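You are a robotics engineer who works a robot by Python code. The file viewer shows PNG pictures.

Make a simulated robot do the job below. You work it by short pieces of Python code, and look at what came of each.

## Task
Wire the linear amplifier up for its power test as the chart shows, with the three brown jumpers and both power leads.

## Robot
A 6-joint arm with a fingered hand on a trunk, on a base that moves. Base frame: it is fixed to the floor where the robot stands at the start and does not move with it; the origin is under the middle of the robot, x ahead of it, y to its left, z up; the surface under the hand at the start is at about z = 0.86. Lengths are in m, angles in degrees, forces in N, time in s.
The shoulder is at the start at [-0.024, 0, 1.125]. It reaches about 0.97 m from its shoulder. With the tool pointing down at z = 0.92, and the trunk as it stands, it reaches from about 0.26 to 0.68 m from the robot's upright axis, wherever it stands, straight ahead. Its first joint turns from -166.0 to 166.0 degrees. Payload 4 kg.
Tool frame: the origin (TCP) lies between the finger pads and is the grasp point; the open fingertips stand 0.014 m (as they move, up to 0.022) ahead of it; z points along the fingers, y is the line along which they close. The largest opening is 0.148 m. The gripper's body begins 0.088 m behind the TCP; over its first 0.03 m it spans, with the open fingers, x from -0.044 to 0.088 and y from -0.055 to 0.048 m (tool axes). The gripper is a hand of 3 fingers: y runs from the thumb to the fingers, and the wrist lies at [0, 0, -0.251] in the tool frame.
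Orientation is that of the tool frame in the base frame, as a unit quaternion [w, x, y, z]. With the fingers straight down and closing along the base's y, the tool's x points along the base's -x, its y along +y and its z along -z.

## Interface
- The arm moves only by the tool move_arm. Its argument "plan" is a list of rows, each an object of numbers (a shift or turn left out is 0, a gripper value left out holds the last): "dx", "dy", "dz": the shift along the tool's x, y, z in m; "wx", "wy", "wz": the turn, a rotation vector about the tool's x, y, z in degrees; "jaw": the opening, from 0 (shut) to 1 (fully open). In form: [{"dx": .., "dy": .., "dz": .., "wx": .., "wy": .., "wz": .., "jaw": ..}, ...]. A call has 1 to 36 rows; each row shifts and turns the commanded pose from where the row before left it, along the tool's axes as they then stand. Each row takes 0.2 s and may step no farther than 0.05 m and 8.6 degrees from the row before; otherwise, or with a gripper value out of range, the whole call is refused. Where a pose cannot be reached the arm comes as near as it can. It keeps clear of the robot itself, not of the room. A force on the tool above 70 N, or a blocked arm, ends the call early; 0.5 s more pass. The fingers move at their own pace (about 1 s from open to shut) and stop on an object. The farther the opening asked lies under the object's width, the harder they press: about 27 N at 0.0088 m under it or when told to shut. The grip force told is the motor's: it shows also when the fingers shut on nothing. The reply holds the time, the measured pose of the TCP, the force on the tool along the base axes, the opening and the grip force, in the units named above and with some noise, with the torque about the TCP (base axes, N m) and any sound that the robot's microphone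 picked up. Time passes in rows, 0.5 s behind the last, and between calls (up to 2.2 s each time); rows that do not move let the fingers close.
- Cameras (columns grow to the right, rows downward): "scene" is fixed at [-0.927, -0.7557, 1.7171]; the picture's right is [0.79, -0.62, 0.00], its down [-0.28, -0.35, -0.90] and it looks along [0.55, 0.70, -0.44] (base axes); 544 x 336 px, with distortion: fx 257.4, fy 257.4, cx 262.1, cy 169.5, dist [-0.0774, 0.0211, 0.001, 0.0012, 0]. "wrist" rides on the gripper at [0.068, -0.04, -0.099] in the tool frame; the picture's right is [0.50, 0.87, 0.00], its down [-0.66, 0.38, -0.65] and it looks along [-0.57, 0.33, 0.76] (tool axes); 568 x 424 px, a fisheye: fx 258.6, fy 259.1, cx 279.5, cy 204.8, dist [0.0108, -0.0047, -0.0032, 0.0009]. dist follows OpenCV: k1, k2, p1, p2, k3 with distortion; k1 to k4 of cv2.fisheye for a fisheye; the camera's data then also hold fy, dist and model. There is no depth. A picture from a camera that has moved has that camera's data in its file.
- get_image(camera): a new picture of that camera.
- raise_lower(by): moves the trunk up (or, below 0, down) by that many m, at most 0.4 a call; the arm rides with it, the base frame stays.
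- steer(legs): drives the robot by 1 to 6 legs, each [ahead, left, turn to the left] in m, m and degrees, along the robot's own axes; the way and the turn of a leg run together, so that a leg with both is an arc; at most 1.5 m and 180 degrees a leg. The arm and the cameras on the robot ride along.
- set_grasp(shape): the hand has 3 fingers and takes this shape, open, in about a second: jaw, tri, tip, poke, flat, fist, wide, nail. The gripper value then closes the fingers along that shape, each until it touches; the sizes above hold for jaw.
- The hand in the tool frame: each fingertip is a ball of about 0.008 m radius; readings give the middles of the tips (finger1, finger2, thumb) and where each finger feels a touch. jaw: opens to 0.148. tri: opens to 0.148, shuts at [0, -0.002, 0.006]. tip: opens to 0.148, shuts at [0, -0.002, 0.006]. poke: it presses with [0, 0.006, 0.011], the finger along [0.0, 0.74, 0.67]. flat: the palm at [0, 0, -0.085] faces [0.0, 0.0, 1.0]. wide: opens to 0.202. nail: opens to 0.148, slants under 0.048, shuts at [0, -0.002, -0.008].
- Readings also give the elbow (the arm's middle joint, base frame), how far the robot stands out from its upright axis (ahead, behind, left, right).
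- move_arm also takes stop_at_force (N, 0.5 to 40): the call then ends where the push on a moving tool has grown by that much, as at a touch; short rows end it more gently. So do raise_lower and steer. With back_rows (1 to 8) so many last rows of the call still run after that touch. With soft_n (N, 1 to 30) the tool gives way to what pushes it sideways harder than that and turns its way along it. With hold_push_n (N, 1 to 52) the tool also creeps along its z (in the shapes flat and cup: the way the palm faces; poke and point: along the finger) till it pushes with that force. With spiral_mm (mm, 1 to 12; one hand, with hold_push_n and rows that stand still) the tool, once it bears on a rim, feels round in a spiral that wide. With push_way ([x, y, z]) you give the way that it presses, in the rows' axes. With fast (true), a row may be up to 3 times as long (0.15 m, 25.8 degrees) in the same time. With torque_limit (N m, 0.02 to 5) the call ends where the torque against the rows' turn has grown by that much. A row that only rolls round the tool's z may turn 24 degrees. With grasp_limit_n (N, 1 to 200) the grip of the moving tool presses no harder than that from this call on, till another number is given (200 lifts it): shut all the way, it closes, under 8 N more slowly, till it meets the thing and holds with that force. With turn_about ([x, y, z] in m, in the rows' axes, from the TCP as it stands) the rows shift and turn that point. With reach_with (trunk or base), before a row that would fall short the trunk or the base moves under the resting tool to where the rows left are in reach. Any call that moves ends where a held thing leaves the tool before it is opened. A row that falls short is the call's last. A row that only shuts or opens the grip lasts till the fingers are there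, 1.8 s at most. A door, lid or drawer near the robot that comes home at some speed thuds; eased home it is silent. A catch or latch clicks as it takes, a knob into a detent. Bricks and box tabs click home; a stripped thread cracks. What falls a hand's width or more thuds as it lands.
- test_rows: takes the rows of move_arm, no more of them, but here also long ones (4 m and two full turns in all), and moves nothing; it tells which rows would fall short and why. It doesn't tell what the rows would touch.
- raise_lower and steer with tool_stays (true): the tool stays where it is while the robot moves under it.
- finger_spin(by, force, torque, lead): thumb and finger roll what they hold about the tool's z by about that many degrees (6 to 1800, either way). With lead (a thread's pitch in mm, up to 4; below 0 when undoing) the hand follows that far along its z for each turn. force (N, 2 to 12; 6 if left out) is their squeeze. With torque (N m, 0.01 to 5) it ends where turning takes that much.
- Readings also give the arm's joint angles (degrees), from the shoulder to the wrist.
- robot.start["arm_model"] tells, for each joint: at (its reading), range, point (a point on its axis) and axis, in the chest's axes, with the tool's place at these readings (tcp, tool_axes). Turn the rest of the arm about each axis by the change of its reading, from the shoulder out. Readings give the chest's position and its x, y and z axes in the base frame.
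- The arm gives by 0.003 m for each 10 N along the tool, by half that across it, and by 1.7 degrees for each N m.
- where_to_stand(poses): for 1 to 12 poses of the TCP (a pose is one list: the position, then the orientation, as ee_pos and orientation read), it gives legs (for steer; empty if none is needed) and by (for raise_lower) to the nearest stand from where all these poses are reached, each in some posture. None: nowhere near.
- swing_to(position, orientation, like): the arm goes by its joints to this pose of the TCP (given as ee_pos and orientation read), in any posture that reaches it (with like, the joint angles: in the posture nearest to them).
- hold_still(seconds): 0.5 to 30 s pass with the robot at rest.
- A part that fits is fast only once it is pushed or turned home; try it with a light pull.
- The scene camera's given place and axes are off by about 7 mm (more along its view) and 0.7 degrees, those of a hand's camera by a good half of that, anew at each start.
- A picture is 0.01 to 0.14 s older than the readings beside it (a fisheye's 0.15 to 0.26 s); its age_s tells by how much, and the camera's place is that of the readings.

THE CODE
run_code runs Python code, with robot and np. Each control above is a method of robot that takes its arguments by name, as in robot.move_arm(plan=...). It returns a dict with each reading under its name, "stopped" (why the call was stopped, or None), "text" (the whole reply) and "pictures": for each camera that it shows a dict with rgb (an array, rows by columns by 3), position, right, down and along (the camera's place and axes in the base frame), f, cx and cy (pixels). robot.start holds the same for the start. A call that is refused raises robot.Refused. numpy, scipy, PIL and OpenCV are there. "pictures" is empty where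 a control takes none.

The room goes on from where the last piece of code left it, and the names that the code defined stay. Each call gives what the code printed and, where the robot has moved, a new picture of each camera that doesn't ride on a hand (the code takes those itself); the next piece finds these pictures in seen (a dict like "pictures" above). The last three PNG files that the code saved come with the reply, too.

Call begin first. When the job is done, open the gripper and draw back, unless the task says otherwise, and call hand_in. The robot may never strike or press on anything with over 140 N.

Request:
begin()

```text
The code runs in /workdir/runs/start0.
t: 0.0
ee_pos: [0.344, -0.0216, 1.1819]
orientation: [0.0, 0.0, 1.0, -0.001]
contact_force: [1.2, -0.3, 1.0]
wrist_torque: [-0.03, 0.03, -0.01]
width: 0.1479
grip_force: 0.1
shape: jaw
fingertips: [[0.0716, 0.0408, 0.0056], [-0.0713, 0.0411, 0.0057], [-0.0002, -0.0811, 0.0055]]
joint angles: [3.6, -9.0, 0.0, 108.9, 0.5, 72.5, -93.8]
elbow: [0.0066, 0.0004, 1.4999]
trunk travel left (down, up): [-0.275, 0.042]
robot x, y, heading: [-0.003, -0.0015, -0.2]
stands out: [0.428, 0.278, 0.357, 0.26]
chest position: [-0.0547, 0.0006, 1.1301]
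chest axes: [[0.9912, 0.0, -0.1322], [0.0, 1.0, 0.0], [0.1322, 0.0, 0.9912]]
at 0 s; pictures: scene
```

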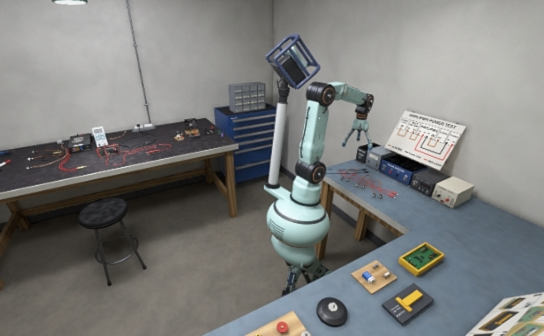

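```python
from PIL import Image
import cv2, json
print(robot.start.keys())
print({k:v for k,v in robot.start.items() if k not in('pictures','text')})
w=robot.get_image(camera='wrist')
print(w.keys())
p=w['pictures']['wrist'] if 'pictures' in w else w
print({k:v for k,v in p.items() if k!='rgb'})
Image.fromarray(p['rgb']).resize((1136,848),Image.LANCZOS).save('w.png')
s=robot.start['pictures']['scene']
print({k:v for k,v in s.items() if k!='rgb'})
Image.fromarray(s['rgb'][90:230,310:490]).resize((1080,840),Image.LANCZOS).save('s.png')
```

```text
dict_keys(['stopped', 'text', 't', 'ee_pos', 'orientation', 'contact_force', 'wrist_torque', 'width', 'grip_force', 'shape', 'fingertips', 'joint angles', 'elbow', 'trunk travel left (down, up)', 'robot x, y, heading', 'stands out', 'chest position', 'chest axes', 'pictures', 'arm_model'])
{'stopped': None, 't': 0.0, 'ee_pos': [0.344, -0.0216, 1.1819], 'orientation': [0.0, 0.0, 1.0, -0.001], 'contact_force': [1.2, -0.3, 1.0], 'wrist_torque': [-0.03, 0.03, -0.01], 'width': 0.1479, 'grip_force': 0.1, 'shape': 'jaw', 'fingertips': [[0.0716, 0.0408, 0.0056], [-0.0713, 0.0411, 0.0057], [-0.0002, -0.0811, 0.0055]], 'joint angles': [3.6, -9.0, 0.0, 108.9, 0.5, 72.5, -93.8], 'elbow': [0.0066, 0.0004, 1.4999], 'trunk travel left (down, up)': [-0.275, 0.042], 'robot x, y, heading': [-0.003, -0.0015, -0.2], 'stands out': [0.428, 0.278, 0.357, 0.26], 'chest position': [-0.0547, 0.0006, 1.1301], 'chest axes': [[0.9912, 0.0, -0.1322], [0.0, 1.0, 0.0], [0.1322, 0.0, 0.9912]], 'arm_model': {'at': [3.64, -8.98, 0.0, 108.88, 0.5, 72.51, -93.76], 'range': [[-164.0, 164.0], [-84.0, 118.0], [0.0, 0.0], [2.0, 147.0], [-164.0, 164.0], [-115.0, 115.0], [-172.0, 172.0]], 'point': [[0.03, 0.0, -0.1675], [0.03, 0.0, 0.0], [0.0125, 0.0011, 0.1109], [0.0091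, 0.0013, 0.3757], [0.1244, -0.006, 0.3942], [0.3554, -0.0207, 0.3538], [0.3647, -0.0207, 0.2844]], 'axis': [[0.0, 0.0, -1.0], [0.0634, 0.998, 0.0], [0.0, 0.0, 0.0], [0.0634, 0.998, 0.0], [0.9831, -0.0625, -0.1719], [0.0649, 0.9979, 0.0087], [0.1324, 0.0, -0.9912]], 'slides': [False, False, False, False, False, False, False], 'tcp': [0.3886, -0.0207, 0.1053], 'tool_axes': [[-0.9912, 0.0, -0.1324], [0.0, 1.0, 0.0], [0.1324, 0.0, -0.9912]]}}
dict_keys(['stopped', 'text', 'taken', 'pictures'])
{'position': array([ 0.2762, -0.0581,  1.2822]), 'right': array([-5.007e-01,  8.656e-01, -4.000e-04]), 'down': array([0.6544, 0.3788, 0.6544]), 'along': array([ 0.5667,  0.3274, -0.7561]), 'f': 258.6, 'cx': 279.5, 'cy': 204.8, 'fy': 259.1, 'dist': array([ 0.0108, -0.0047, -0.0032,  0.0009]), 'model': 'fisheye', 'age_s': 0.221}
{'position': array([-0.927 , -0.7557,  1.7171]), 'right': array([ 0.7854, -0.619 ,  0.    ]), 'down': array([-0.2753, -0.3493, -0.8957]), 'along': array([ 0.5544,  0.7035, -0.4447]), 'f': 257.4, 'cx': 262.1, 'cy': 169.5, 'fy': 257.4, 'dist': array([-0.0774,  0.0211,  0.001 ,  0.0012,  0.    ]), 'model': 'radial', 'age_s': 0.123}
at 0 s; pictures: w.png, s.png
```

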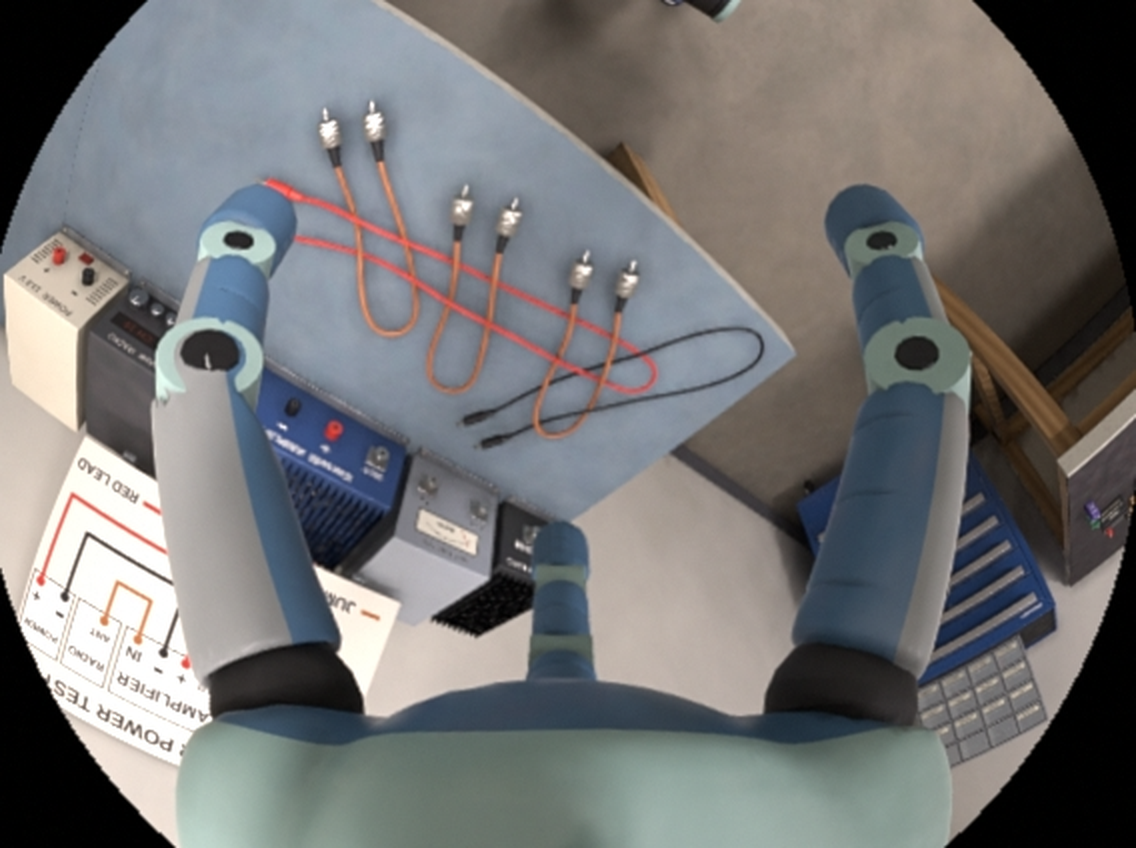

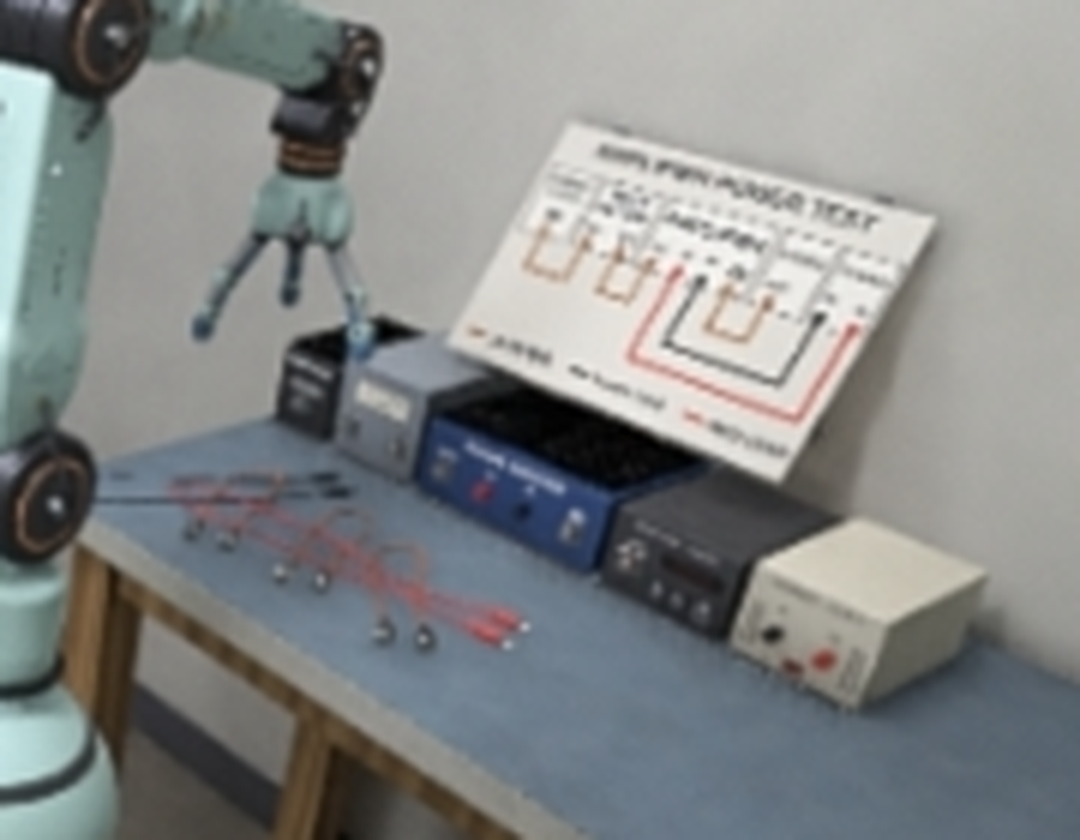

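```python
from scipy.spatial.transform import Rotation as Rot
from PIL import ImageDraw
np.set_printoptions(precision=4,suppress=True,linewidth=160)
def q2R(q): return Rot.from_quat([q[1],q[2],q[3],q[0]]).as_matrix()
def R2q(R):
    x,y,z,w=Rot.from_matrix(R).as_quat(); return [float(w),float(x),float(y),float(z)]
def proj(p,X):
    X=np.asarray(X,float); d=X-p['position']
    x=d@p['right'];y=d@p['down'];z=d@p['along']
    k=p['dist']
    if p['model']=='fisheye':
        r=np.hypot(x,y); th=np.arctan2(r,z); t2=th*th
        td=th*(1+k[0]*t2+k[1]*t2**2+k[2]*t2**3+k[3]*t2**4)
        s=td/np.maximum(r,1e-12)
        return np.stack([p['f']*x*s+p['cx'],p['fy']*y*s+p['cy']],-1)
    else:
        a=x/z;b=y/z;r2=a*a+b*b
        f=1+k[0]*r2+k[1]*r2*r2+k[4]*r2**3
        return np.stack([p['f']*(a*f+2*k[2]*a*b+k[3]*(r2+2*a*a))+p['cx'],p['fy']*(b*f+k[2]*(r2+2*b*b)+2*k[3]*a*b)+p['cy']],-1)
def ray(p,u,v):
    K=np.array([[p['f'],0,p['cx']],[0,p['fy'],p['cy']],[0,0,1]])
    if p['model']=='fisheye':
        a=(u-p['cx'])/p['f'];b=(v-p['cy'])/p['fy'];td=np.hypot(a,b);th=td;k=p['dist']
        for i in range(20):
            t2=th*th; th=td/(1+k[0]*t2+k[1]*t2**2+k[2]*t2**3+k[3]*t2**4)
        s=np.sin(th)/max(td,1e-12); c=np.array([a*s,b*s,np.cos(th)])
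    else:
        ab=cv2.undistortPoints(np.array([[[u,v]]],float),K,np.array(p['dist']))[0,0]; c=np.array([ab[0],ab[1],1.])
    d=c[0]*p['right']+c[1]*p['down']+c[2]*p['along']; return d/np.linalg.norm(d)
def hit(p,u,v,axis,val):
    d=ray(p,u,v); t=(val-p['position'][axis])/d[axis]; return p['position']+t*d
def tri(obs):
    A=np.zeros((3,3));b=np.zeros(3)
    for p,u,v in obs:
        d=ray(p,u,v);M=np.eye(3)-np.outer(d,d);A+=M;b+=M@p['position']
    X=np.linalg.solve(A,b)
    return X,[ (proj(p,X)-[u,v]).round(1).tolist() for p,u,v in obs]
def plane_view(p,O,U,V,ur,vr,res,name=None,grid=None,lab=None):
    # point = O+u*U+v*V ; image col ~ u, row ~ v (ranges may be descending)
    nu=int(abs(ur[1]-ur[0])/res);nv=int(abs(vr[1]-vr[0])/res)
    us=np.linspace(ur[0],ur[1],nu,endpoint=False);vs=np.linspace(vr[0],vr[1],nv,endpoint=False)
    X=np.asarray(O,float)+us[None,:,None]*np.asarray(U,float)+vs[:,None,None]*np.asarray(V,float)
    m=proj(p,X).astype(np.float32)
    im=cv2.remap(p['rgb'],m[...,0],m[...,1],cv2.INTER_CUBIC)
    I=Image.fromarray(im).convert('RGBA')
    if grid:
        L=Image.new('RGBA',I.size,(0,0,0,0));d=ImageDraw.Draw(L)
        for g in np.arange(np.ceil(min(ur)/grid),np.floor(max(ur)/grid)+1)*grid:
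            c=(g-ur[0])/(ur[1]-ur[0])*nu; d.line([(c,0),(c,nv)],fill=(255,255,0,60)); d.text((c+2,2),'%.3f'%g,fill=(255,255,0,255))
        for g in np.arange(np.ceil(min(vr)/grid),np.floor(max(vr)/grid)+1)*grid:
            c=(g-vr[0])/(vr[1]-vr[0])*nv; d.line([(0,c),(nu,c)],fill=(255,255,0,60)); d.text((2,c+2),'%.3f'%g,fill=(255,255,0,255))
        I=Image.alpha_composite(I,L)
    I=I.convert('RGB')
    if name: I.save(name)
    return I
def top(p,z,xr,yr,res,name='top.png',grid=0.05):
    return plane_view(p,[0,0,z],[0,1,0],[1,0,0],(max(yr),min(yr)),(max(xr),min(xr)),res,name,grid)
def front(p,x,yr,zr,res,name='front.png',grid=0.02):
    return plane_view(p,[x,0,0],[0,1,0],[0,0,1],(max(yr),min(yr)),(max(zr),min(zr)),res,name,grid)
PICS=[]
def snap(name='w.png',sc=2):
    p=robot.get_image(camera='wrist')['pictures']['wrist']; PICS.append(p)
    if name: Image.fromarray(p['rgb']).resize((568*sc,424*sc),Image.LANCZOS).save(name)
    return p
p0=p
top(p0,0.865,(0.2,0.75),(-0.45,0.45),0.0008)
print(w['text'], w['taken'])
```

```text
taken
at 0 s; pictures: top.png
```

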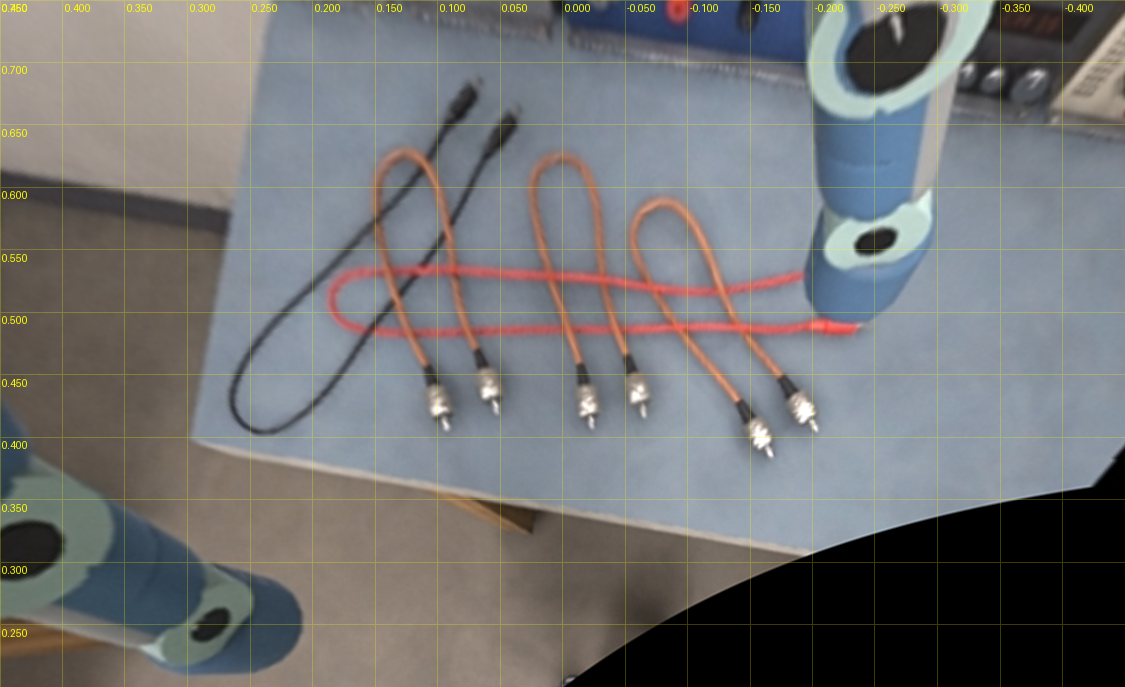

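```python
ST=dict(robot.start)
def upd(r):
    global ST
    ST=r; return r
def pose(): return np.array(ST['ee_pos']),q2R(ST['orientation'])
def show(r=None):
    r=r or ST
    print('t',r.get('t'),'pos',r['ee_pos'],'q',r['orientation'],'F',r['contact_force'],'T',r['wrist_torque'],'w',r['width'],'gf',r['grip_force'],'J',r['joint angles'],'stop',r['stopped'])
    known={'stopped','text','t','ee_pos','orientation','contact_force','wrist_torque','width','grip_force','shape','fingertips','joint angles','elbow','trunk travel left (down, up)','robot x, y, heading','stands out','chest position','chest axes','pictures','arm_model'}
    ex={k:v for k,v in r.items() if k not in known}
    if ex: print('   ',ex)
def rows_between(p0,R0,p1,R1,step=0.04,ang=7.5,n=None):
    rv=Rot.from_matrix(R0.T@R1).as_rotvec()
    if n is None: n=max(1,int(np.ceil(np.linalg.norm(p1-p0)/step)),int(np.ceil(np.degrees(np.linalg.norm(rv))/ang)))
    rows=[];R=R0.copy()
    for i in range(n):
        d=R.T@((p1-p0)/n); wv=np.degrees(rv/n)
        rows.append(dict(dx=float(d[0]),dy=float(d[1]),dz=float(d[2]),wx=float(wv[0]),wy=float(wv[1]),wz=float(wv[2])))
        R=R@Rot.from_rotvec(rv/n).as_matrix()
    return rows
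def goto(p1=None,R1=None,step=0.04,ang=7.5,jaw=None,quiet=False,**kw):
    p0,R0=pose()
    p1=p0 if p1 is None else np.array(p1,float); R1=R0 if R1 is None else R1
    rows=rows_between(p0,R0,p1,R1,step,ang)
    if jaw is not None: rows[0]['jaw']=jaw
    for i in range(0,len(rows),36):
        r=upd(robot.move_arm(plan=rows[i:i+36],**kw))
        if r['stopped']: break
    if not quiet: show()
    return r
def test(p1,R1):
    p0,R0=pose(); r=robot.test_rows(plan=rows_between(p0,R0,np.array(p1,float),R1,0.1,15)); print(r['text'])
def Rz(a): return Rot.from_euler('z',a,degrees=True).as_matrix()
def Ry(a): return Rot.from_euler('y',a,degrees=True).as_matrix()
def Rx(a): return Rot.from_euler('x',a,degrees=True).as_matrix()
RD=np.array([[-1.,0,0],[0,1,0],[0,0,-1]])
R1=Rz(-35)@RD
R1=Ry(-25)@R1
test([0.50,-0.05,1.12],R1)
r=goto([0.50,-0.05,1.12],R1)
print(r['text']); print(r['pictures'].keys())
p1=snap()
print(p1['position'],p1['along'])
```

```text
every row is in reach
fingertips at the last pose, as now bent (base frame): [[0.472, 0.025, 1.101], [0.578, -0.056, 1.15], [0.461, -0.116, 1.095]]
t 1.7 pos [0.499, -0.0468, 1.1238] q [0.203, 0.295, 0.932, 0.066] F [1.5, -0.5, -0.9] T [-0.03, 0.01, -0.01] w 0.1479 gf 0.1 J [7.0, 2.4, 0.0, 109.6, 6.7, 36.2, -66.2] stop None
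    {"joints allow a turn about the tool's z of": [240.0, -100.0]}
t: 1.7
ee_pos: [0.499, -0.0468, 1.1238]
orientation: [0.203, 0.295, 0.932, 0.066]
contact_force: [1.5, -0.5, -0.9]
wrist_torque: [-0.03, 0.01, -0.01]
width: 0.1479
grip_force: 0.1
shape: jaw
fingertips: [[0.0716, 0.0408, 0.0056], [-0.0713, 0.0411, 0.0057], [-0.0002, -0.0811, 0.0055]]
joint angles: [7.0, 2.4, 0.0, 109.6, 6.7, 36.2, -66.2]
elbow: [0.0812, -0.0066, 1.4893]
joints allow a turn about the tool's z of: [240.0, -100.0]
trunk travel left (down, up): [-0.275, 0.042]
robot x, y, heading: [-0.003, -0.0015, -0.2]
stands out: [0.587, 0.278, 0.357, 0.26]
chest position: [-0.0545, 0.0006, 1.1301]
chest axes: [[0.9912, 0.0, -0.1323], [0.0, 1.0, -0.0001], [0.1323, 0.0001, 0.9912]]
dict_keys([])
[ 0.387  -0.0391  1.1809] [ 0.9076 -0.055  -0.4163]
at 2 s; pictures: scene, w.png
```

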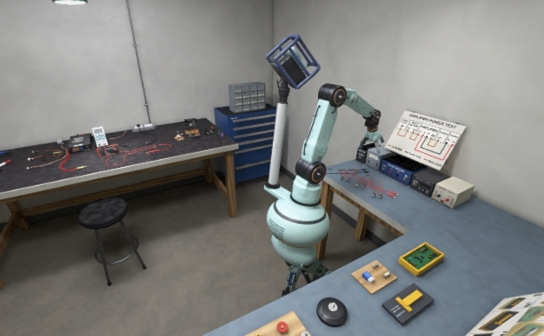

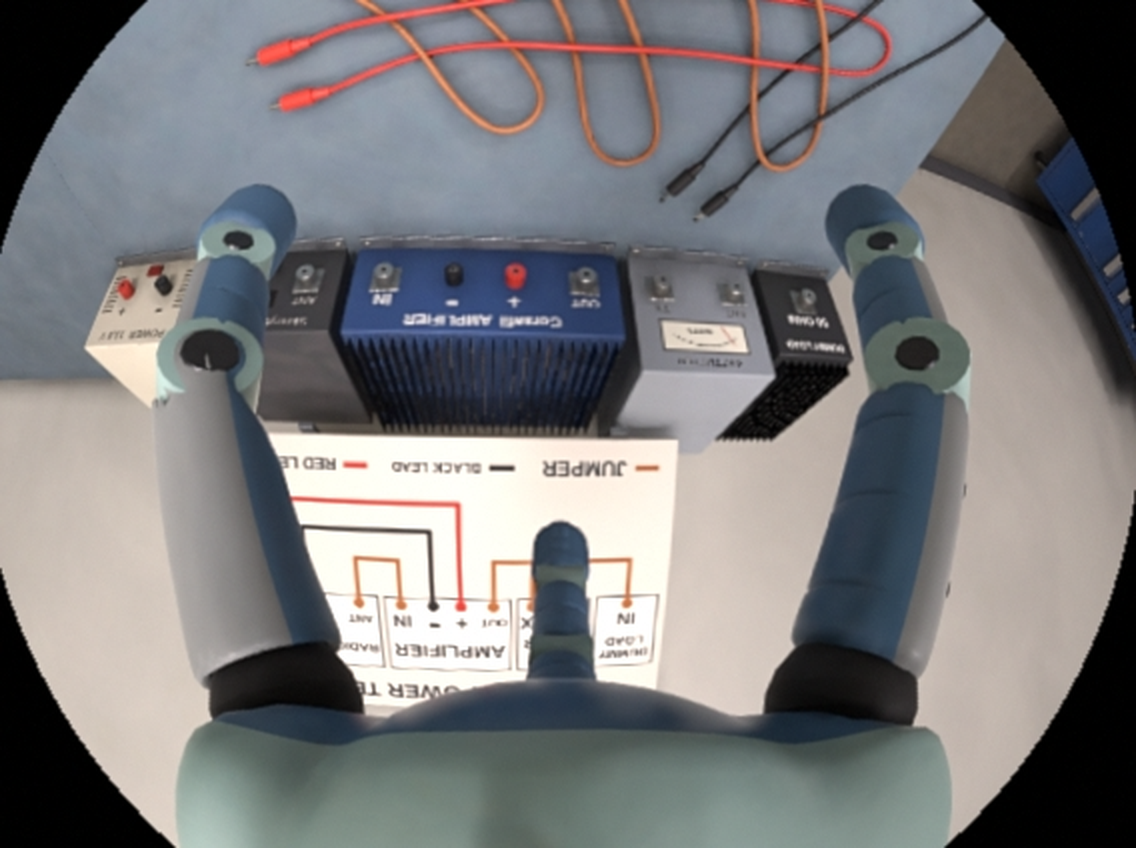

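```python
show(upd(robot.hold_still(seconds=0.5)))
R2=Rz(-10)@Ry(-55)@Rz(-30)@RD
test([0.58,-0.10,1.20],R2)
r=goto([0.58,-0.10,1.20],R2)
show(upd(robot.hold_still(seconds=0.5)))
p2=snap(None)
Image.fromarray(p2['rgb'][::-1,::-1]).resize((1136,848),Image.LANCZOS).save('w.png')
print(p2['position'],p2['along'])
```

```text
t 2.2 pos [0.4982, -0.0493, 1.1221] q [0.205, 0.294, 0.931, 0.066] F [-0.2, -0.1, -0.3] T [0.0, -0.01, 0.01] w 0.1479 gf 0.1 J [7.2, 2.3, 0.0, 109.8, 6.9, 35.9, -66.5] stop None
    {'mean force': [-0.22, 0.0, -0.04]}
every row is in reach
fingertips at the last pose, as now bent (base frame): [[0.577, -0.026, 1.162], [0.634, -0.108, 1.263], [0.552, -0.166, 1.162]]
t 3.6 pos [0.5849, -0.0958, 1.1988] q [0.453, 0.302, 0.835, 0.08] F [0.5, 0.4, -0.1] T [-0.02, 0.02, 0.04] w 0.1479 gf 0.0 J [9.4, 1.4, 0.0, 112.2, 3.0, 4.1, -61.7] stop None
    {"joints allow a turn about the tool's z of": [250.0, -130.0]}
t 4.1 pos [0.5846, -0.0959, 1.1987] q [0.454, 0.302, 0.834, 0.08] F [-0.1, 0.1, 0.1] T [0.02, 0.02, 0.0] w 0.1479 gf 0.1 J [9.4, 1.4, 0.0, 112.3, 2.9, 3.9, -61.6] stop None
    {'mean force': [-0.29, 0.04, 0.2]}
[ 0.4601 -0.0736  1.1915] [ 0.98   -0.1719  0.1002]
at 4 s; pictures: scene, w.png
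```

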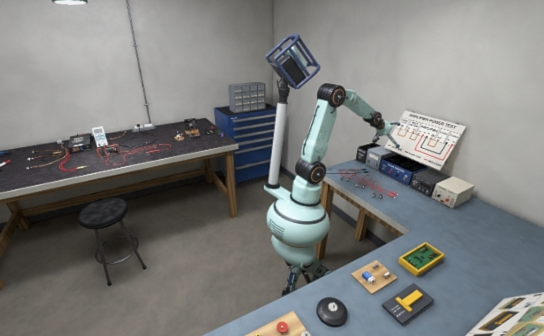

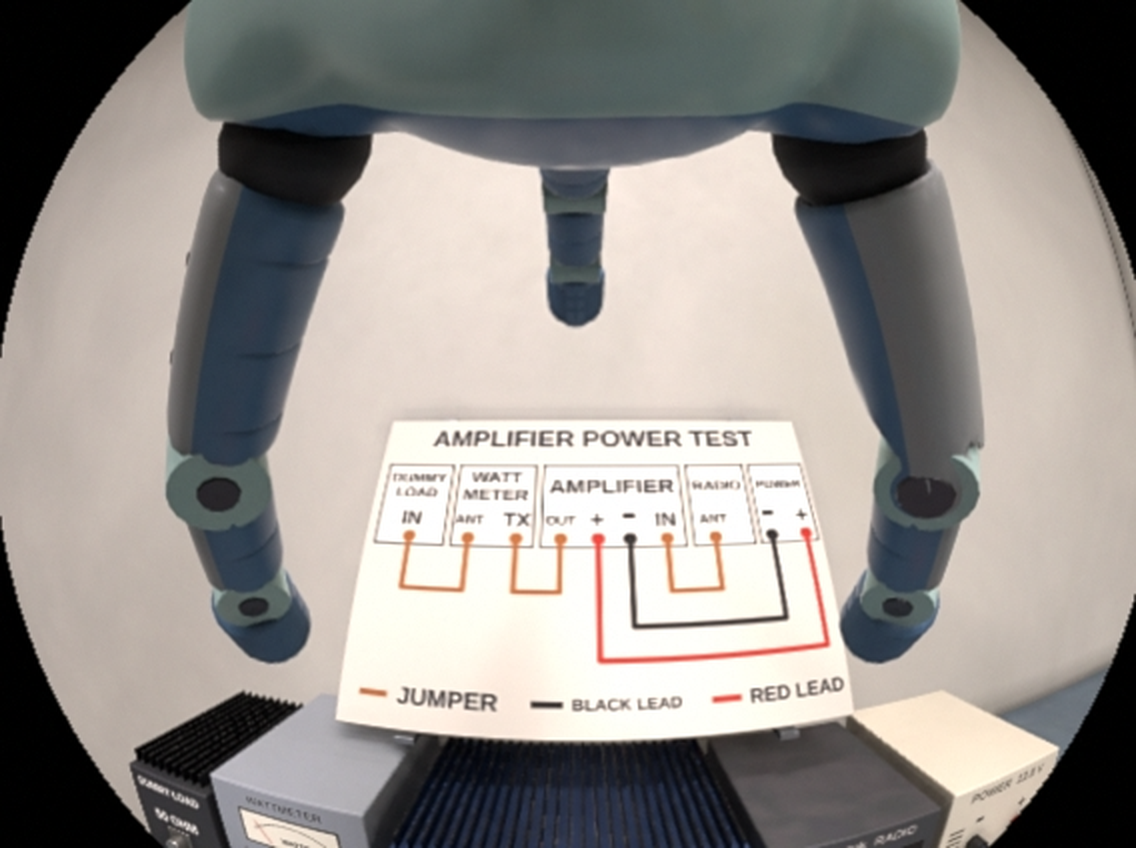

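```python
def snap(name='w.png',sc=2,wait=0.5,flip=False):
    if wait: upd(robot.hold_still(seconds=wait))
    p=robot.get_image(camera='wrist')['pictures']['wrist']; p['tcp'],p['R']=pose(); p['tips']=np.array(ST['fingertips']); PICS.append(p)
    im=p['rgb'][::-1,::-1] if flip else p['rgb']
    if name: Image.fromarray(im).resize((568*sc,424*sc),Image.LANCZOS).save(name)
    return p
r=goto([0.42,-0.05,1.12],Rz(-40)@RD)
def jaw(j,n=1,**kw):
    r=upd(robot.move_arm(plan=[dict(jaw=float(j))]+[dict()]*(n-1),**kw)); return r
ims=[]
for sh in ['jaw','tri','tip','nail']:
    upd(robot.set_grasp(shape=sh))
    for j in [0.5,0.3,0.2,0.12,0.06,0.0]:
        r=jaw(j,2); print(sh,j,r['width'],r['grip_force'],r['fingertips'])
        if j==0.12: ims.append(snap(None)['rgb'])
Image.fromarray(np.vstack([np.hstack(ims[:2]),np.hstack(ims[2:])])).save('w.png')
```

```text
t 6.1 pos [0.419, -0.0506, 1.1194] q [0.003, 0.343, 0.939, 0.001] F [-0.4, 0.6, 0.2] T [0.03, -0.01, 0.01] w 0.1479 gf 0.0 J [7.2, 4.5, 0.0, 103.2, 1.3, 64.4, -57.6] stop None
    {"joints allow a turn about the tool's z of": [230.0, -110.0]}
jaw 0.5 0.0736 0.0 [[0.0391, 0.0214, 0.0058], [-0.0386, 0.0221, 0.0061], [-0.0006, -0.0449, 0.0064]]
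jaw 0.3 0.0435 0.0 [[0.0258, 0.0155, 0.0061], [-0.0252, 0.0151, 0.0062], [-0.0006, -0.0297, 0.0055]]
jaw 0.2 0.0293 0.0 [[0.0192, 0.0111, 0.0057], [-0.0181, 0.0107, 0.0059], [0.0007, -0.0231, 0.0058]]
jaw 0.12 0.0175 0.1 [[0.0144, 0.0078, 0.0059], [-0.0141, 0.009, 0.0063], [0.0, -0.0165, 0.0061]]
jaw 0.06 0.0077 0.2 [[0.0106, 0.0059, 0.0062], [-0.0102, 0.0062, 0.0067], [-0.0003, -0.0128, 0.006]]
jaw 0.0 0.0 27.0 [[0.0052, 0.0042, 0.0055], [-0.0049, 0.0029, 0.0059], [0.0, -0.0048, 0.0059]]
tri 0.5 0.0729 0.2 [[0.0391, 0.0219, 0.0062], [-0.0381, 0.0223, 0.0061], [0.0003, -0.0453, 0.0064]]
tri 0.3 0.0442 0.1 [[0.0259, 0.0148, 0.0063], [-0.0262, 0.0154, 0.0055], [0.0, -0.0303, 0.0058]]
tri 0.2 0.0304 0.0 [[0.0198, 0.0112, 0.0049], [-0.0203, 0.0113, 0.0057], [0.0001, -0.0225, 0.0062]]
tri 0.12 0.0177 0.1 [[0.0138, 0.0087, 0.0054], [-0.0148, 0.0078, 0.0057], [0.0002, -0.0161, 0.0054]]
tri 0.06 0.0077 0.1 [[0.0092, 0.0054, 0.0046], [-0.009, 0.0049, 0.0049], [-0.0001, -0.0105, 0.005]]
tri 0.0 0.0 26.4 [[0.0049, 0.0029, 0.0063], [-0.0046, 0.0033, 0.0048], [-0.0004, -0.0047, 0.0052]]
tip 0.5 0.0731 0.1 [[0.0392, 0.0217, 0.0064], [-0.0382, 0.023, 0.0067], [0.0001, -0.0449, 0.0058]]
tip 0.3 0.0416 0.0 [[0.0263, 0.0146, 0.0059], [-0.0252, 0.0148, 0.0067], [0.0002, -0.0299, 0.0058]]
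tip 0.2 0.0314 0.1 [[0.0206, 0.0105, 0.0057], [-0.0195, 0.0112, 0.0047], [-0.0002, -0.0228, 0.0057]]
tip 0.12 0.017 0.0 [[0.0134, 0.0082, 0.0053], [-0.0136, 0.0074, 0.0062], [-0.0005, -0.016, 0.0061]]
tip 0.06 0.0091 0.1 [[0.0087, 0.0052, 0.0046], [-0.0089, 0.0051, 0.0045], [-0.0008, -0.0109, 0.0066]]
tip 0.0 0.0 27.4 [[0.0054, 0.0029, 0.0055], [-0.0053, 0.0031, 0.0041], [0.0004, -0.0051, 0.0051]]
nail 0.5 0.0723 0.0 [[0.0378, 0.0225, 0.0056], [-0.0391, 0.023, 0.0059], [0.0, -0.045, 0.0058]]
nail 0.3 0.0461 0.0 [[0.0249, 0.0144, -0.0073], [-0.0251, 0.0151, -0.008], [-0.0007, -0.0296, -0.0084]]
nail 0.2 0.0294 0.1 [[0.0194, 0.0113, -0.0088], [-0.0193, 0.0113, -0.0096], [0.0, -0.0235, -0.0084]]
nail 0.12 0.0163 0.1 [[0.0135, 0.0084, -0.0084], [-0.0145, 0.0079, -0.0075], [-0.0006, -0.0172, -0.009]]
nail 0.06 0.0089 0.0 [[0.0106, 0.0057, -0.009], [-0.0093, 0.0063, -0.0098], [-0.0003, -0.0118, -0.0083]]
nail 0.0 0.0001 27.4 [[0.005, 0.0037, -0.0083], [-0.0052, 0.0044, -0.0079], [0.0003, -0.0054, -0.0089]]
at 45 s; pictures: scene, w.png
```

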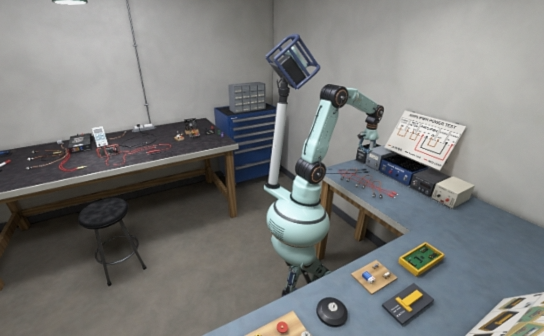

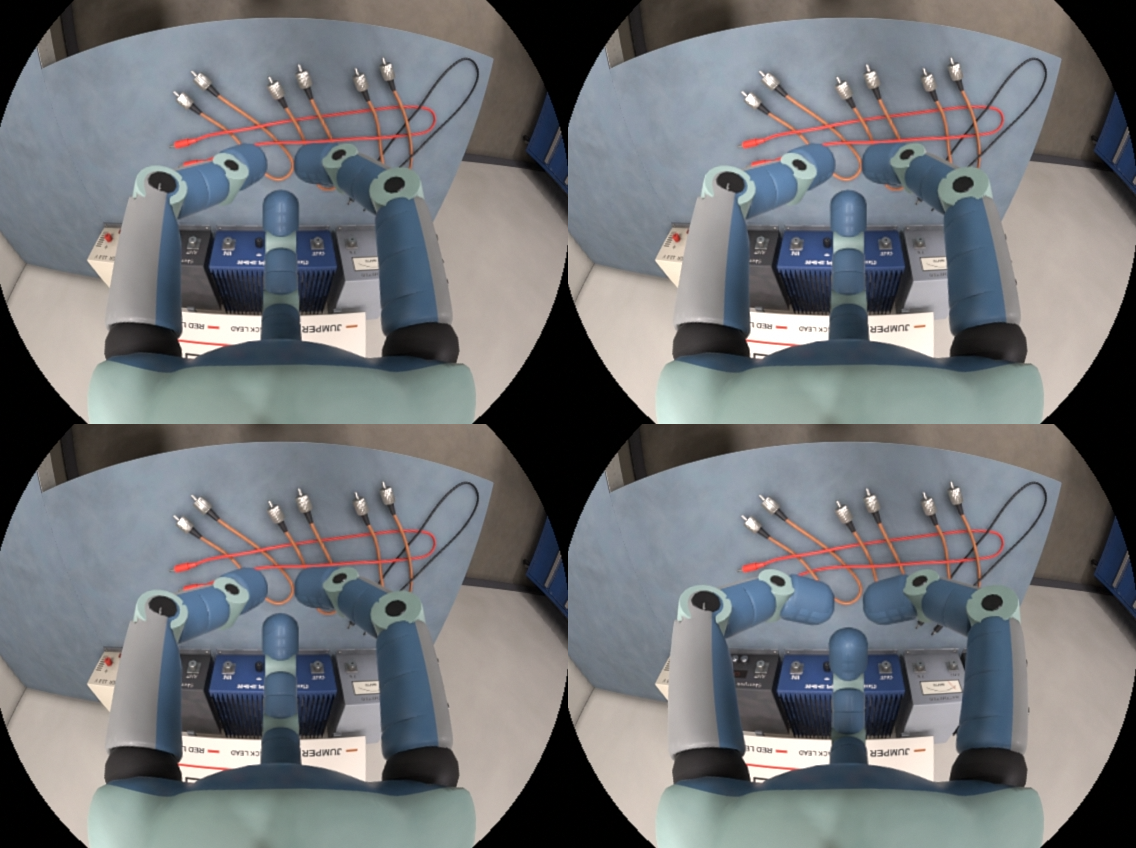

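```python
def toolpic(p):
    q=dict(p);R=p['R'];q['position']=R.T@(p['position']-p['tcp'])
    for k in('right','down','along'): q[k]=R.T@p[k]
    return q
for i in (-4,-1):
    q=toolpic(PICS[i]); print(q['position'],q['right'],q['down'],q['along'])
a=plane_view(toolpic(PICS[-4]),[0.004,0,0],[0,1,0],[0,0,1],(-0.08,0.02),(-0.11,0.03),0.0002,None,0.01)
b=plane_view(toolpic(PICS[-1]),[0.004,0,0],[0,1,0],[0,0,1],(-0.08,0.02),(-0.11,0.03),0.0002,None,0.01)
Image.fromarray(np.hstack([np.array(a),np.array(b)])).save('f.png')
upd(robot.set_grasp(shape='jaw')); show()
print(ST['text'])
```

```text
[ 0.0686 -0.04   -0.1   ] [ 0.5005  0.8658 -0.0021] [-0.6559  0.3775 -0.6537] [-0.5652  0.3285  0.7568]
[ 0.0688 -0.0396 -0.1001] [ 0.4982  0.867  -0.0001] [-0.6564  0.3771 -0.6534] [-0.5665  0.3257  0.757 ]
t 46.1 pos [0.4189, -0.0505, 1.1193] q [0.002, 0.342, 0.94, 0.002] F [0.0, -0.2, -0.2] T [-0.01, -0.01, 0.0] w 0.1428 gf 0.2 J [7.3, 4.6, 0.0, 103.2, 1.3, 64.4, -57.7] stop None
t: 46.1
ee_pos: [0.4189, -0.0505, 1.1193]
orientation: [0.002, 0.342, 0.94, 0.002]
contact_force: [0.0, -0.2, -0.2]
wrist_torque: [-0.01, -0.01, 0.0]
width: 0.1428
grip_force: 0.2
shape: jaw
fingertips: [[0.0673, 0.0386, 0.0075], [-0.0682, 0.0395, 0.0064], [0.0003, -0.0762, 0.0073]]
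joint angles: [7.3, 4.6, 0.0, 103.2, 1.3, 64.4, -57.7]
elbow: [0.0908, -0.0074, 1.4842]
trunk travel left (down, up): [-0.275, 0.042]
robot x, y, heading: [-0.003, -0.0015, -0.2]
stands out: [0.506, 0.278, 0.357, 0.26]
chest position: [-0.0547, 0.0006, 1.1301]
chest axes: [[0.9912, 0.0, -0.1322], [0.0, 1.0, 0.0], [0.1322, 0.0, 0.9912]]
at 46 s; pictures: scene, f.png
```

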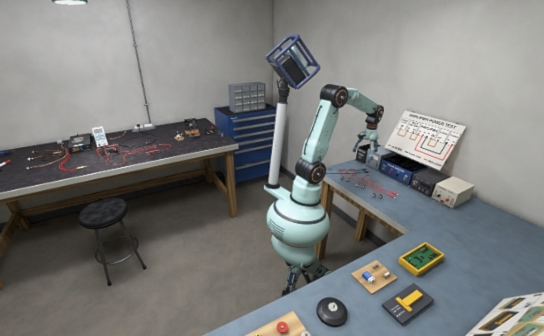

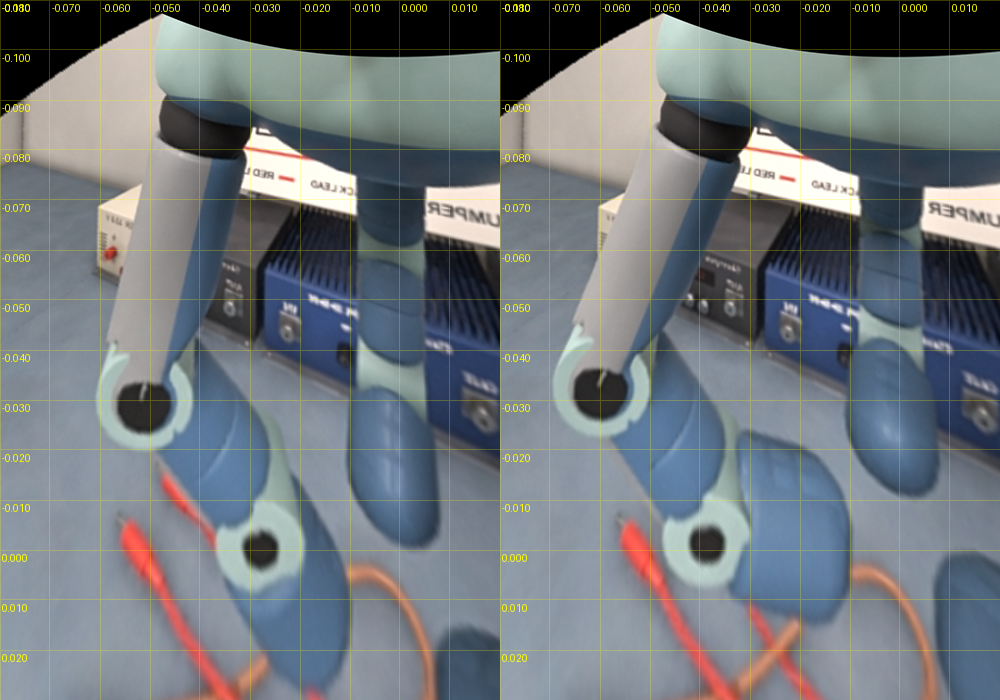

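```python
def Rgrip(yaw,phi,roll=0):
    # tool z points along heading yaw, phi below horizontal; roll 0: thumb (-y) on top
    R0=np.array([[0,0,1.],[-1,0,0],[0,-1,0]])  # columns: x=(0,-1,0), y=(0,0,-1), z=(1,0,0)
    return Rz(yaw)@Ry(phi)@R0@Rz(roll)
print(np.linalg.det(Rgrip(0,0)))
def campose(C,R):
    return np.array(C)-R@np.array([0.068,-0.04,-0.099])
def swing(p,R,like=None):
    kw={} if like is None else dict(like=like)
    r=upd(robot.swing_to(position=[float(v) for v in p],orientation=R2q(R),**kw)); show(); return r
for roll in (0,-120,120):
    R=Rgrip(-10,45,roll); print(roll, 'cam offset',R@np.array([0.068,-0.04,-0.099])); test([0.58,0,1.0],R)
```

```text
1.0
0 cam offset [-0.0529 -0.0597  0.0983]
every row is in reach
fingertips at the last pose, as now bent (base frame): [[0.545, -0.066, 0.967], [0.569, 0.067, 0.967], [0.638, -0.014, 1.048]]
-120 cam offset [-0.0299  0.075   0.0975]
would fall short: row 8, 9 (row 8: the arm can't take that pose from this posture; short by 0.015 m and 9.0 degrees; another posture of the arm reaches the last pose; with reach_with the robot looks for a place from which the rows are in reach)
fingertips at the last pose, as now bent (base frame): [[0.639, -0.014, 1.05], [0.545, -0.066, 0.967], [0.57, 0.065, 0.967]]
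120 cam offset [-0.124   0.0212  0.0142]
every row is in reach
fingertips at the last pose, as now bent (base frame): [[0.569, 0.067, 0.967], [0.639, -0.014, 1.05], [0.547, -0.064, 0.967]]
at 46 s; pictures: scene
```

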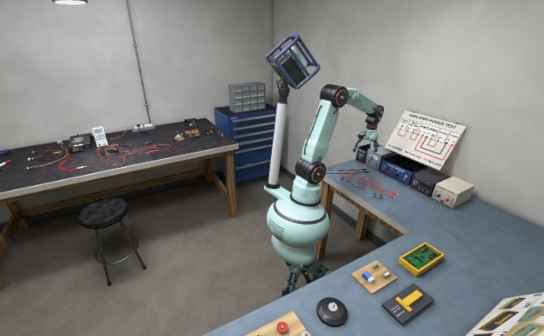

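```python
B0=np.array([0.715,0,0]);BR=Rz(-10)
def B(a,l,z): return B0+BR@np.array([a,l,z])
scanA=[]
for l,yaw in [(0.17,-10),(0.03,-10),(-0.12,-10),(-0.27,-10),(-0.42,-10)]:
    R=Rgrip(yaw,70,150)
    goto(B(-0.15,l,0.97),R)
    p=snap(None); scanA.append(p)
im=[p['rgb'][::-1,::-1] for p in scanA]
Image.fromarray(np.vstack([np.hstack(im[:2]),np.hstack(im[2:4])])).save('w.png')
Image.fromarray(im[4]).resize((1136,848),Image.LANCZOS).save('w2.png')
```

```text
t 48.5 pos [0.5957, 0.1912, 0.968] q [0.158, 0.565, 0.806, 0.074] F [0.2, 0.5, 0.1] T [0.0, -0.02, 0.0] w 0.1464 gf 0.1 J [-21.6, 34.2, 0.0, 85.7, -21.6, 37.5, 16.6] stop None
    {"joints allow a turn about the tool's z of": [150.0, -190.0]}
t 50.3 pos [0.5734, 0.0557, 0.9707] q [0.158, 0.565, 0.807, 0.072] F [-0.2, 0.4, -1.1] T [0.02, -0.04, -0.01] w 0.1464 gf 0.1 J [-8.2, 26.4, 0.0, 99.2, -15.3, 28.8, 0.2] stop None
    {"joints allow a turn about the tool's z of": [170.0, -170.0]}
t 51.9 pos [0.545, -0.093, 0.9729] q [0.156, 0.564, 0.808, 0.074] F [0.2, -0.2, -0.3] T [-0.02, 0.01, -0.01] w 0.1464 gf 0.1 J [9.5, 23.2, 0.0, 105.2, 2.5, 24.4, -31.3] stop None
    {"joints allow a turn about the tool's z of": [200.0, -140.0]}
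t 53.7 pos [0.519, -0.2413, 0.9684] q [0.156, 0.564, 0.807, 0.073] F [0.1, 0.2, -0.4] T [0.03, 0.0, -0.01] w 0.1464 gf 0.1 J [27.1, 26.7, 0.0, 100.6, 19.5, 28.3, -62.1] stop None
    {"joints allow a turn about the tool's z of": [230.0, -110.0]}
t 55.4 pos [0.4965, -0.3887, 0.971] q [0.156, 0.565, 0.807, 0.079] F [0.5, -0.6, 0.4] T [-0.03, -0.03, -0.01] w 0.1464 gf 0.2 J [41.8, 35.5, 0.0, 85.6, 25.5, 38.8, -78.8] stop None
    {"joints allow a turn about the tool's z of": [250.0, -90.0]}
at 56 s; pictures: scene, w.png, w2.png
```

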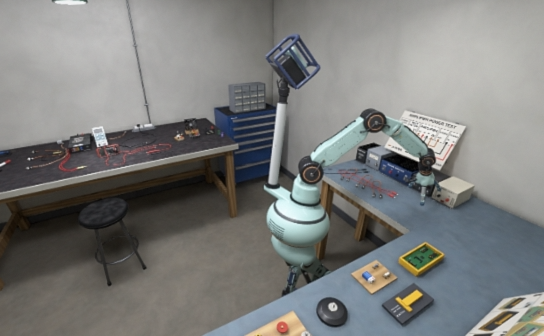

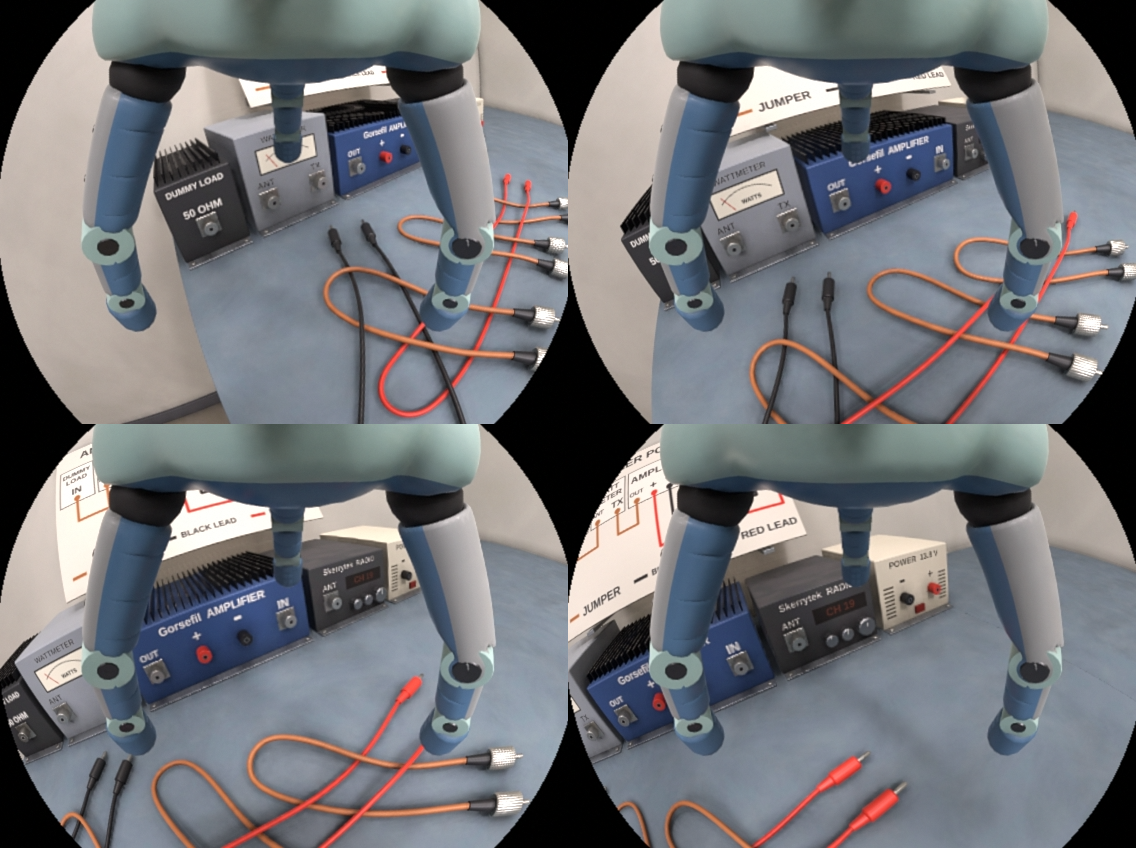

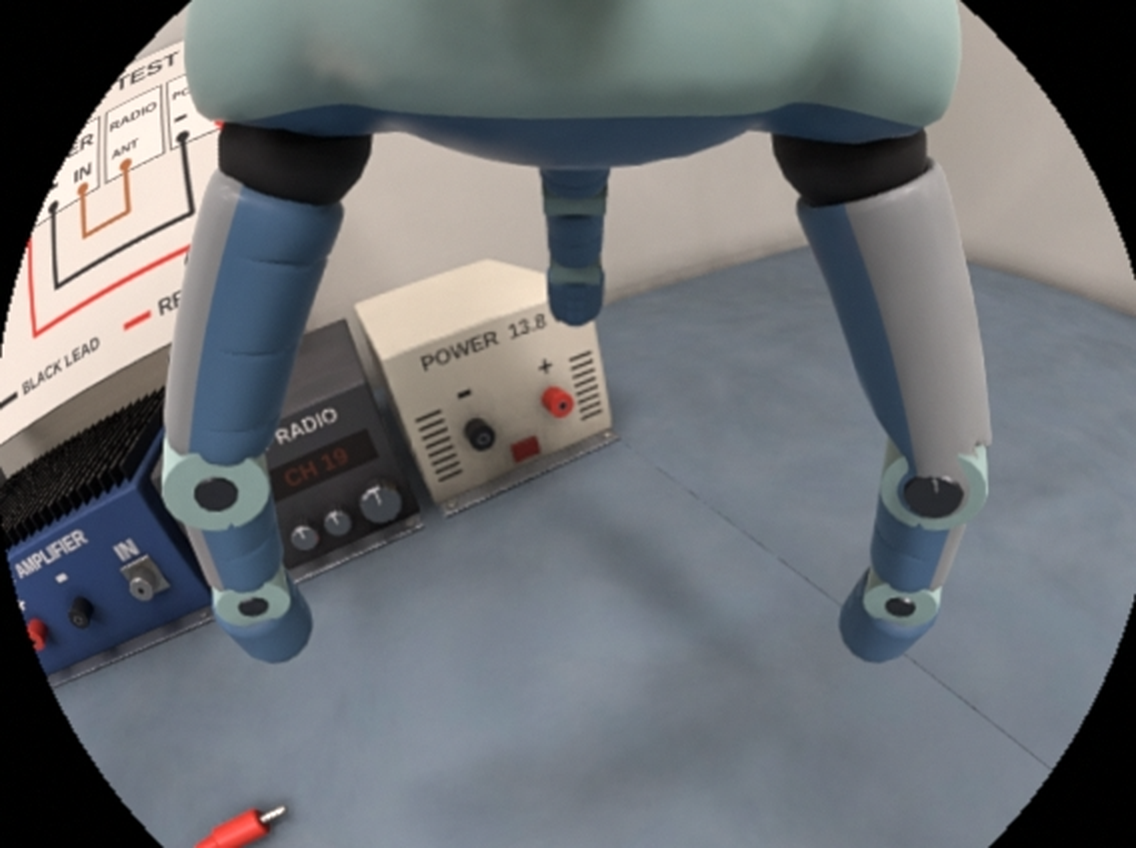

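```python
CMD=list(pose())
def goc(p1=None,R1=None,step=0.04,ang=7.5,jaw=None,quiet=False,tail=0,**kw):
    global CMD
    p0,R0=CMD
    p1=p0 if p1 is None else np.array(p1,float); R1=R0 if R1 is None else R1
    rows=rows_between(p0,R0,p1,R1,step,ang)+[dict() for i in range(tail)]
    if jaw is not None: rows[0]['jaw']=jaw
    for i in range(0,len(rows),36):
        r=upd(robot.move_arm(plan=rows[i:i+36],**kw))
        if r['stopped']: break
    if r['stopped']: CMD=list(pose())
    else: CMD=[p1,R1]
    if not quiet: show(); err()
    return r
def err():
    p,R=pose(); print('   err mm',((p-CMD[0])*1000).round(1),'deg',np.degrees(Rot.from_matrix(R@CMD[1].T).as_rotvec()).round(2))
scanB=[]
for l,yaw,phi,roll,a,z in [(-0.40,-10,60,120,-0.10,0.97),(-0.27,-10,60,120,-0.10,0.97),(-0.13,-10,60,120,-0.10,0.97),(0.0,-10,60,120,-0.10,0.97),(0.14,-10,60,120,-0.10,0.97),(0.22,-25,60,120,-0.10,0.97)]:
    goc(B(a,l,z),Rgrip(yaw,phi,roll),tail=2)
    p=snap(None); err(); scanB.append(p)
im=[p['rgb'][::-1,::-1] for p in scanB]
Image.fromarray(np.vstack([np.hstack(im[:2]),np.hstack(im[2:4]),np.hstack(im[4:6])])).save('w.png')
```

```text
t 57.3 pos [0.5443, -0.3754, 0.9689] q [0.255, 0.33, 0.908, 0.043] F [0.1, -0.7, 0.3] T [0.02, 0.01, -0.02] w 0.1464 gf 0.1 J [39.1, 36.1, 0.0, 87.7, 40.0, 28.8, -119.7] stop None
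    {'mean force': [0.2, 0.35, -0.16], "joints allow a turn about the tool's z of": [290.0, -50.0]}
   err mm [-2.8  1.2 -1.1] deg [-0.22  0.07 -0.01]
   err mm [-3.  1. -1.] deg [-0.05  0.14 -0.08]
t 59.4 pos [0.5703, -0.2471, 0.9681] q [0.254, 0.331, 0.908, 0.044] F [-0.4, 0.3, -0.5] T [-0.03, 0.02, -0.04] w 0.1464 gf 0.2 J [26.0, 29.4, 0.0, 99.1, 35.2, 18.5, -105.9] stop None
    {'mean force': [0.19, -0.03, -0.21], "joints allow a turn about the tool's z of": [280.0, -60.0]}
   err mm [ 0.7  1.4 -1.9] deg [-0.05  0.14 -0.08]
   err mm [ 0.6  1.2 -2. ] deg [-0.05  0.14 -0.08]
t 61.2 pos [0.5934, -0.1098, 0.9678] q [0.256, 0.331, 0.907, 0.043] F [-0.5, 0.2, 0.0] T [0.0, 0.01, 0.0] w 0.1464 gf 0.0 J [10.2, 26.6, 0.0, 103.5, 4.6, 12.4, -63.9] stop None
    {'mean force': [0.37, 0.94, 0.23], "joints allow a turn about the tool's z of": [240.0, -110.0]}
   err mm [-0.5  0.9 -2.2] deg [-0.22 -0.06 -0.15]
   err mm [-0.4  1.  -2.3] deg [-0.12 -0.1  -0.12]
t 63.0 pos [0.6134, 0.0179, 0.9702] q [0.255, 0.331, 0.908, 0.043] F [0.6, -0.1, 0.8] T [-0.03, -0.03, 0.02] w 0.1464 gf 0.1 J [-4.7, 28.0, 0.0, 100.1, -28.4, 17.1, -20.2] stop None
    {'mean force': [-0.07, 0.6, -0.01], "joints allow a turn about the tool's z of": [190.0, -150.0]}
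   err mm [-3.1  0.5  0.2] deg [-0.19  0.07 -0.11]
   err mm [-3.1  0.9  0.2] deg [-0.12 -0.1  -0.12]
t 64.8 pos [0.6403, 0.1548, 0.9679] q [0.255, 0.331, 0.908, 0.043] F [1.2, 1.1, -0.3] T [0.0, 0.0, 0.0] w 0.1464 gf 0.0 J [-18.6, 35.1, 0.0, 87.5, -36.3, 27.9, -3.0] stop None
    {'mean force': [-0.03, 0.45, -0.27], "joints allow a turn about the tool's z of": [170.0, -170.0]}
   err mm [-0.5 -0.4 -2.1] deg [-0.19  0.07 -0.11]
   err mm [-0.4 -0.5 -2.2] deg [-0.12 -0.1  -0.12]
t 66.3 pos [0.6551, 0.2353, 0.9685] q [0.258, 0.445, 0.858, 0.011] F [-0.1, 0.3, 0.3] T [0.01, 0.03, 0.03] w 0.1464 gf 0.0 J [-27.7, 45.2, 0.0, 68.2, -38.1, 46.9, 15.1] stop None
    {'mean force': [0.45, 0.59, 0.77], "joints allow a turn about the tool's z of": [150.0, -180.0]}
   err mm [ 0.4  1.3 -1.5] deg [-0.03  0.11  0.15]
   err mm [ 0.6  1.4 -1.6] deg [-0.21  0.06  0.22]
at 67 s; pictures: scene, w.png
```

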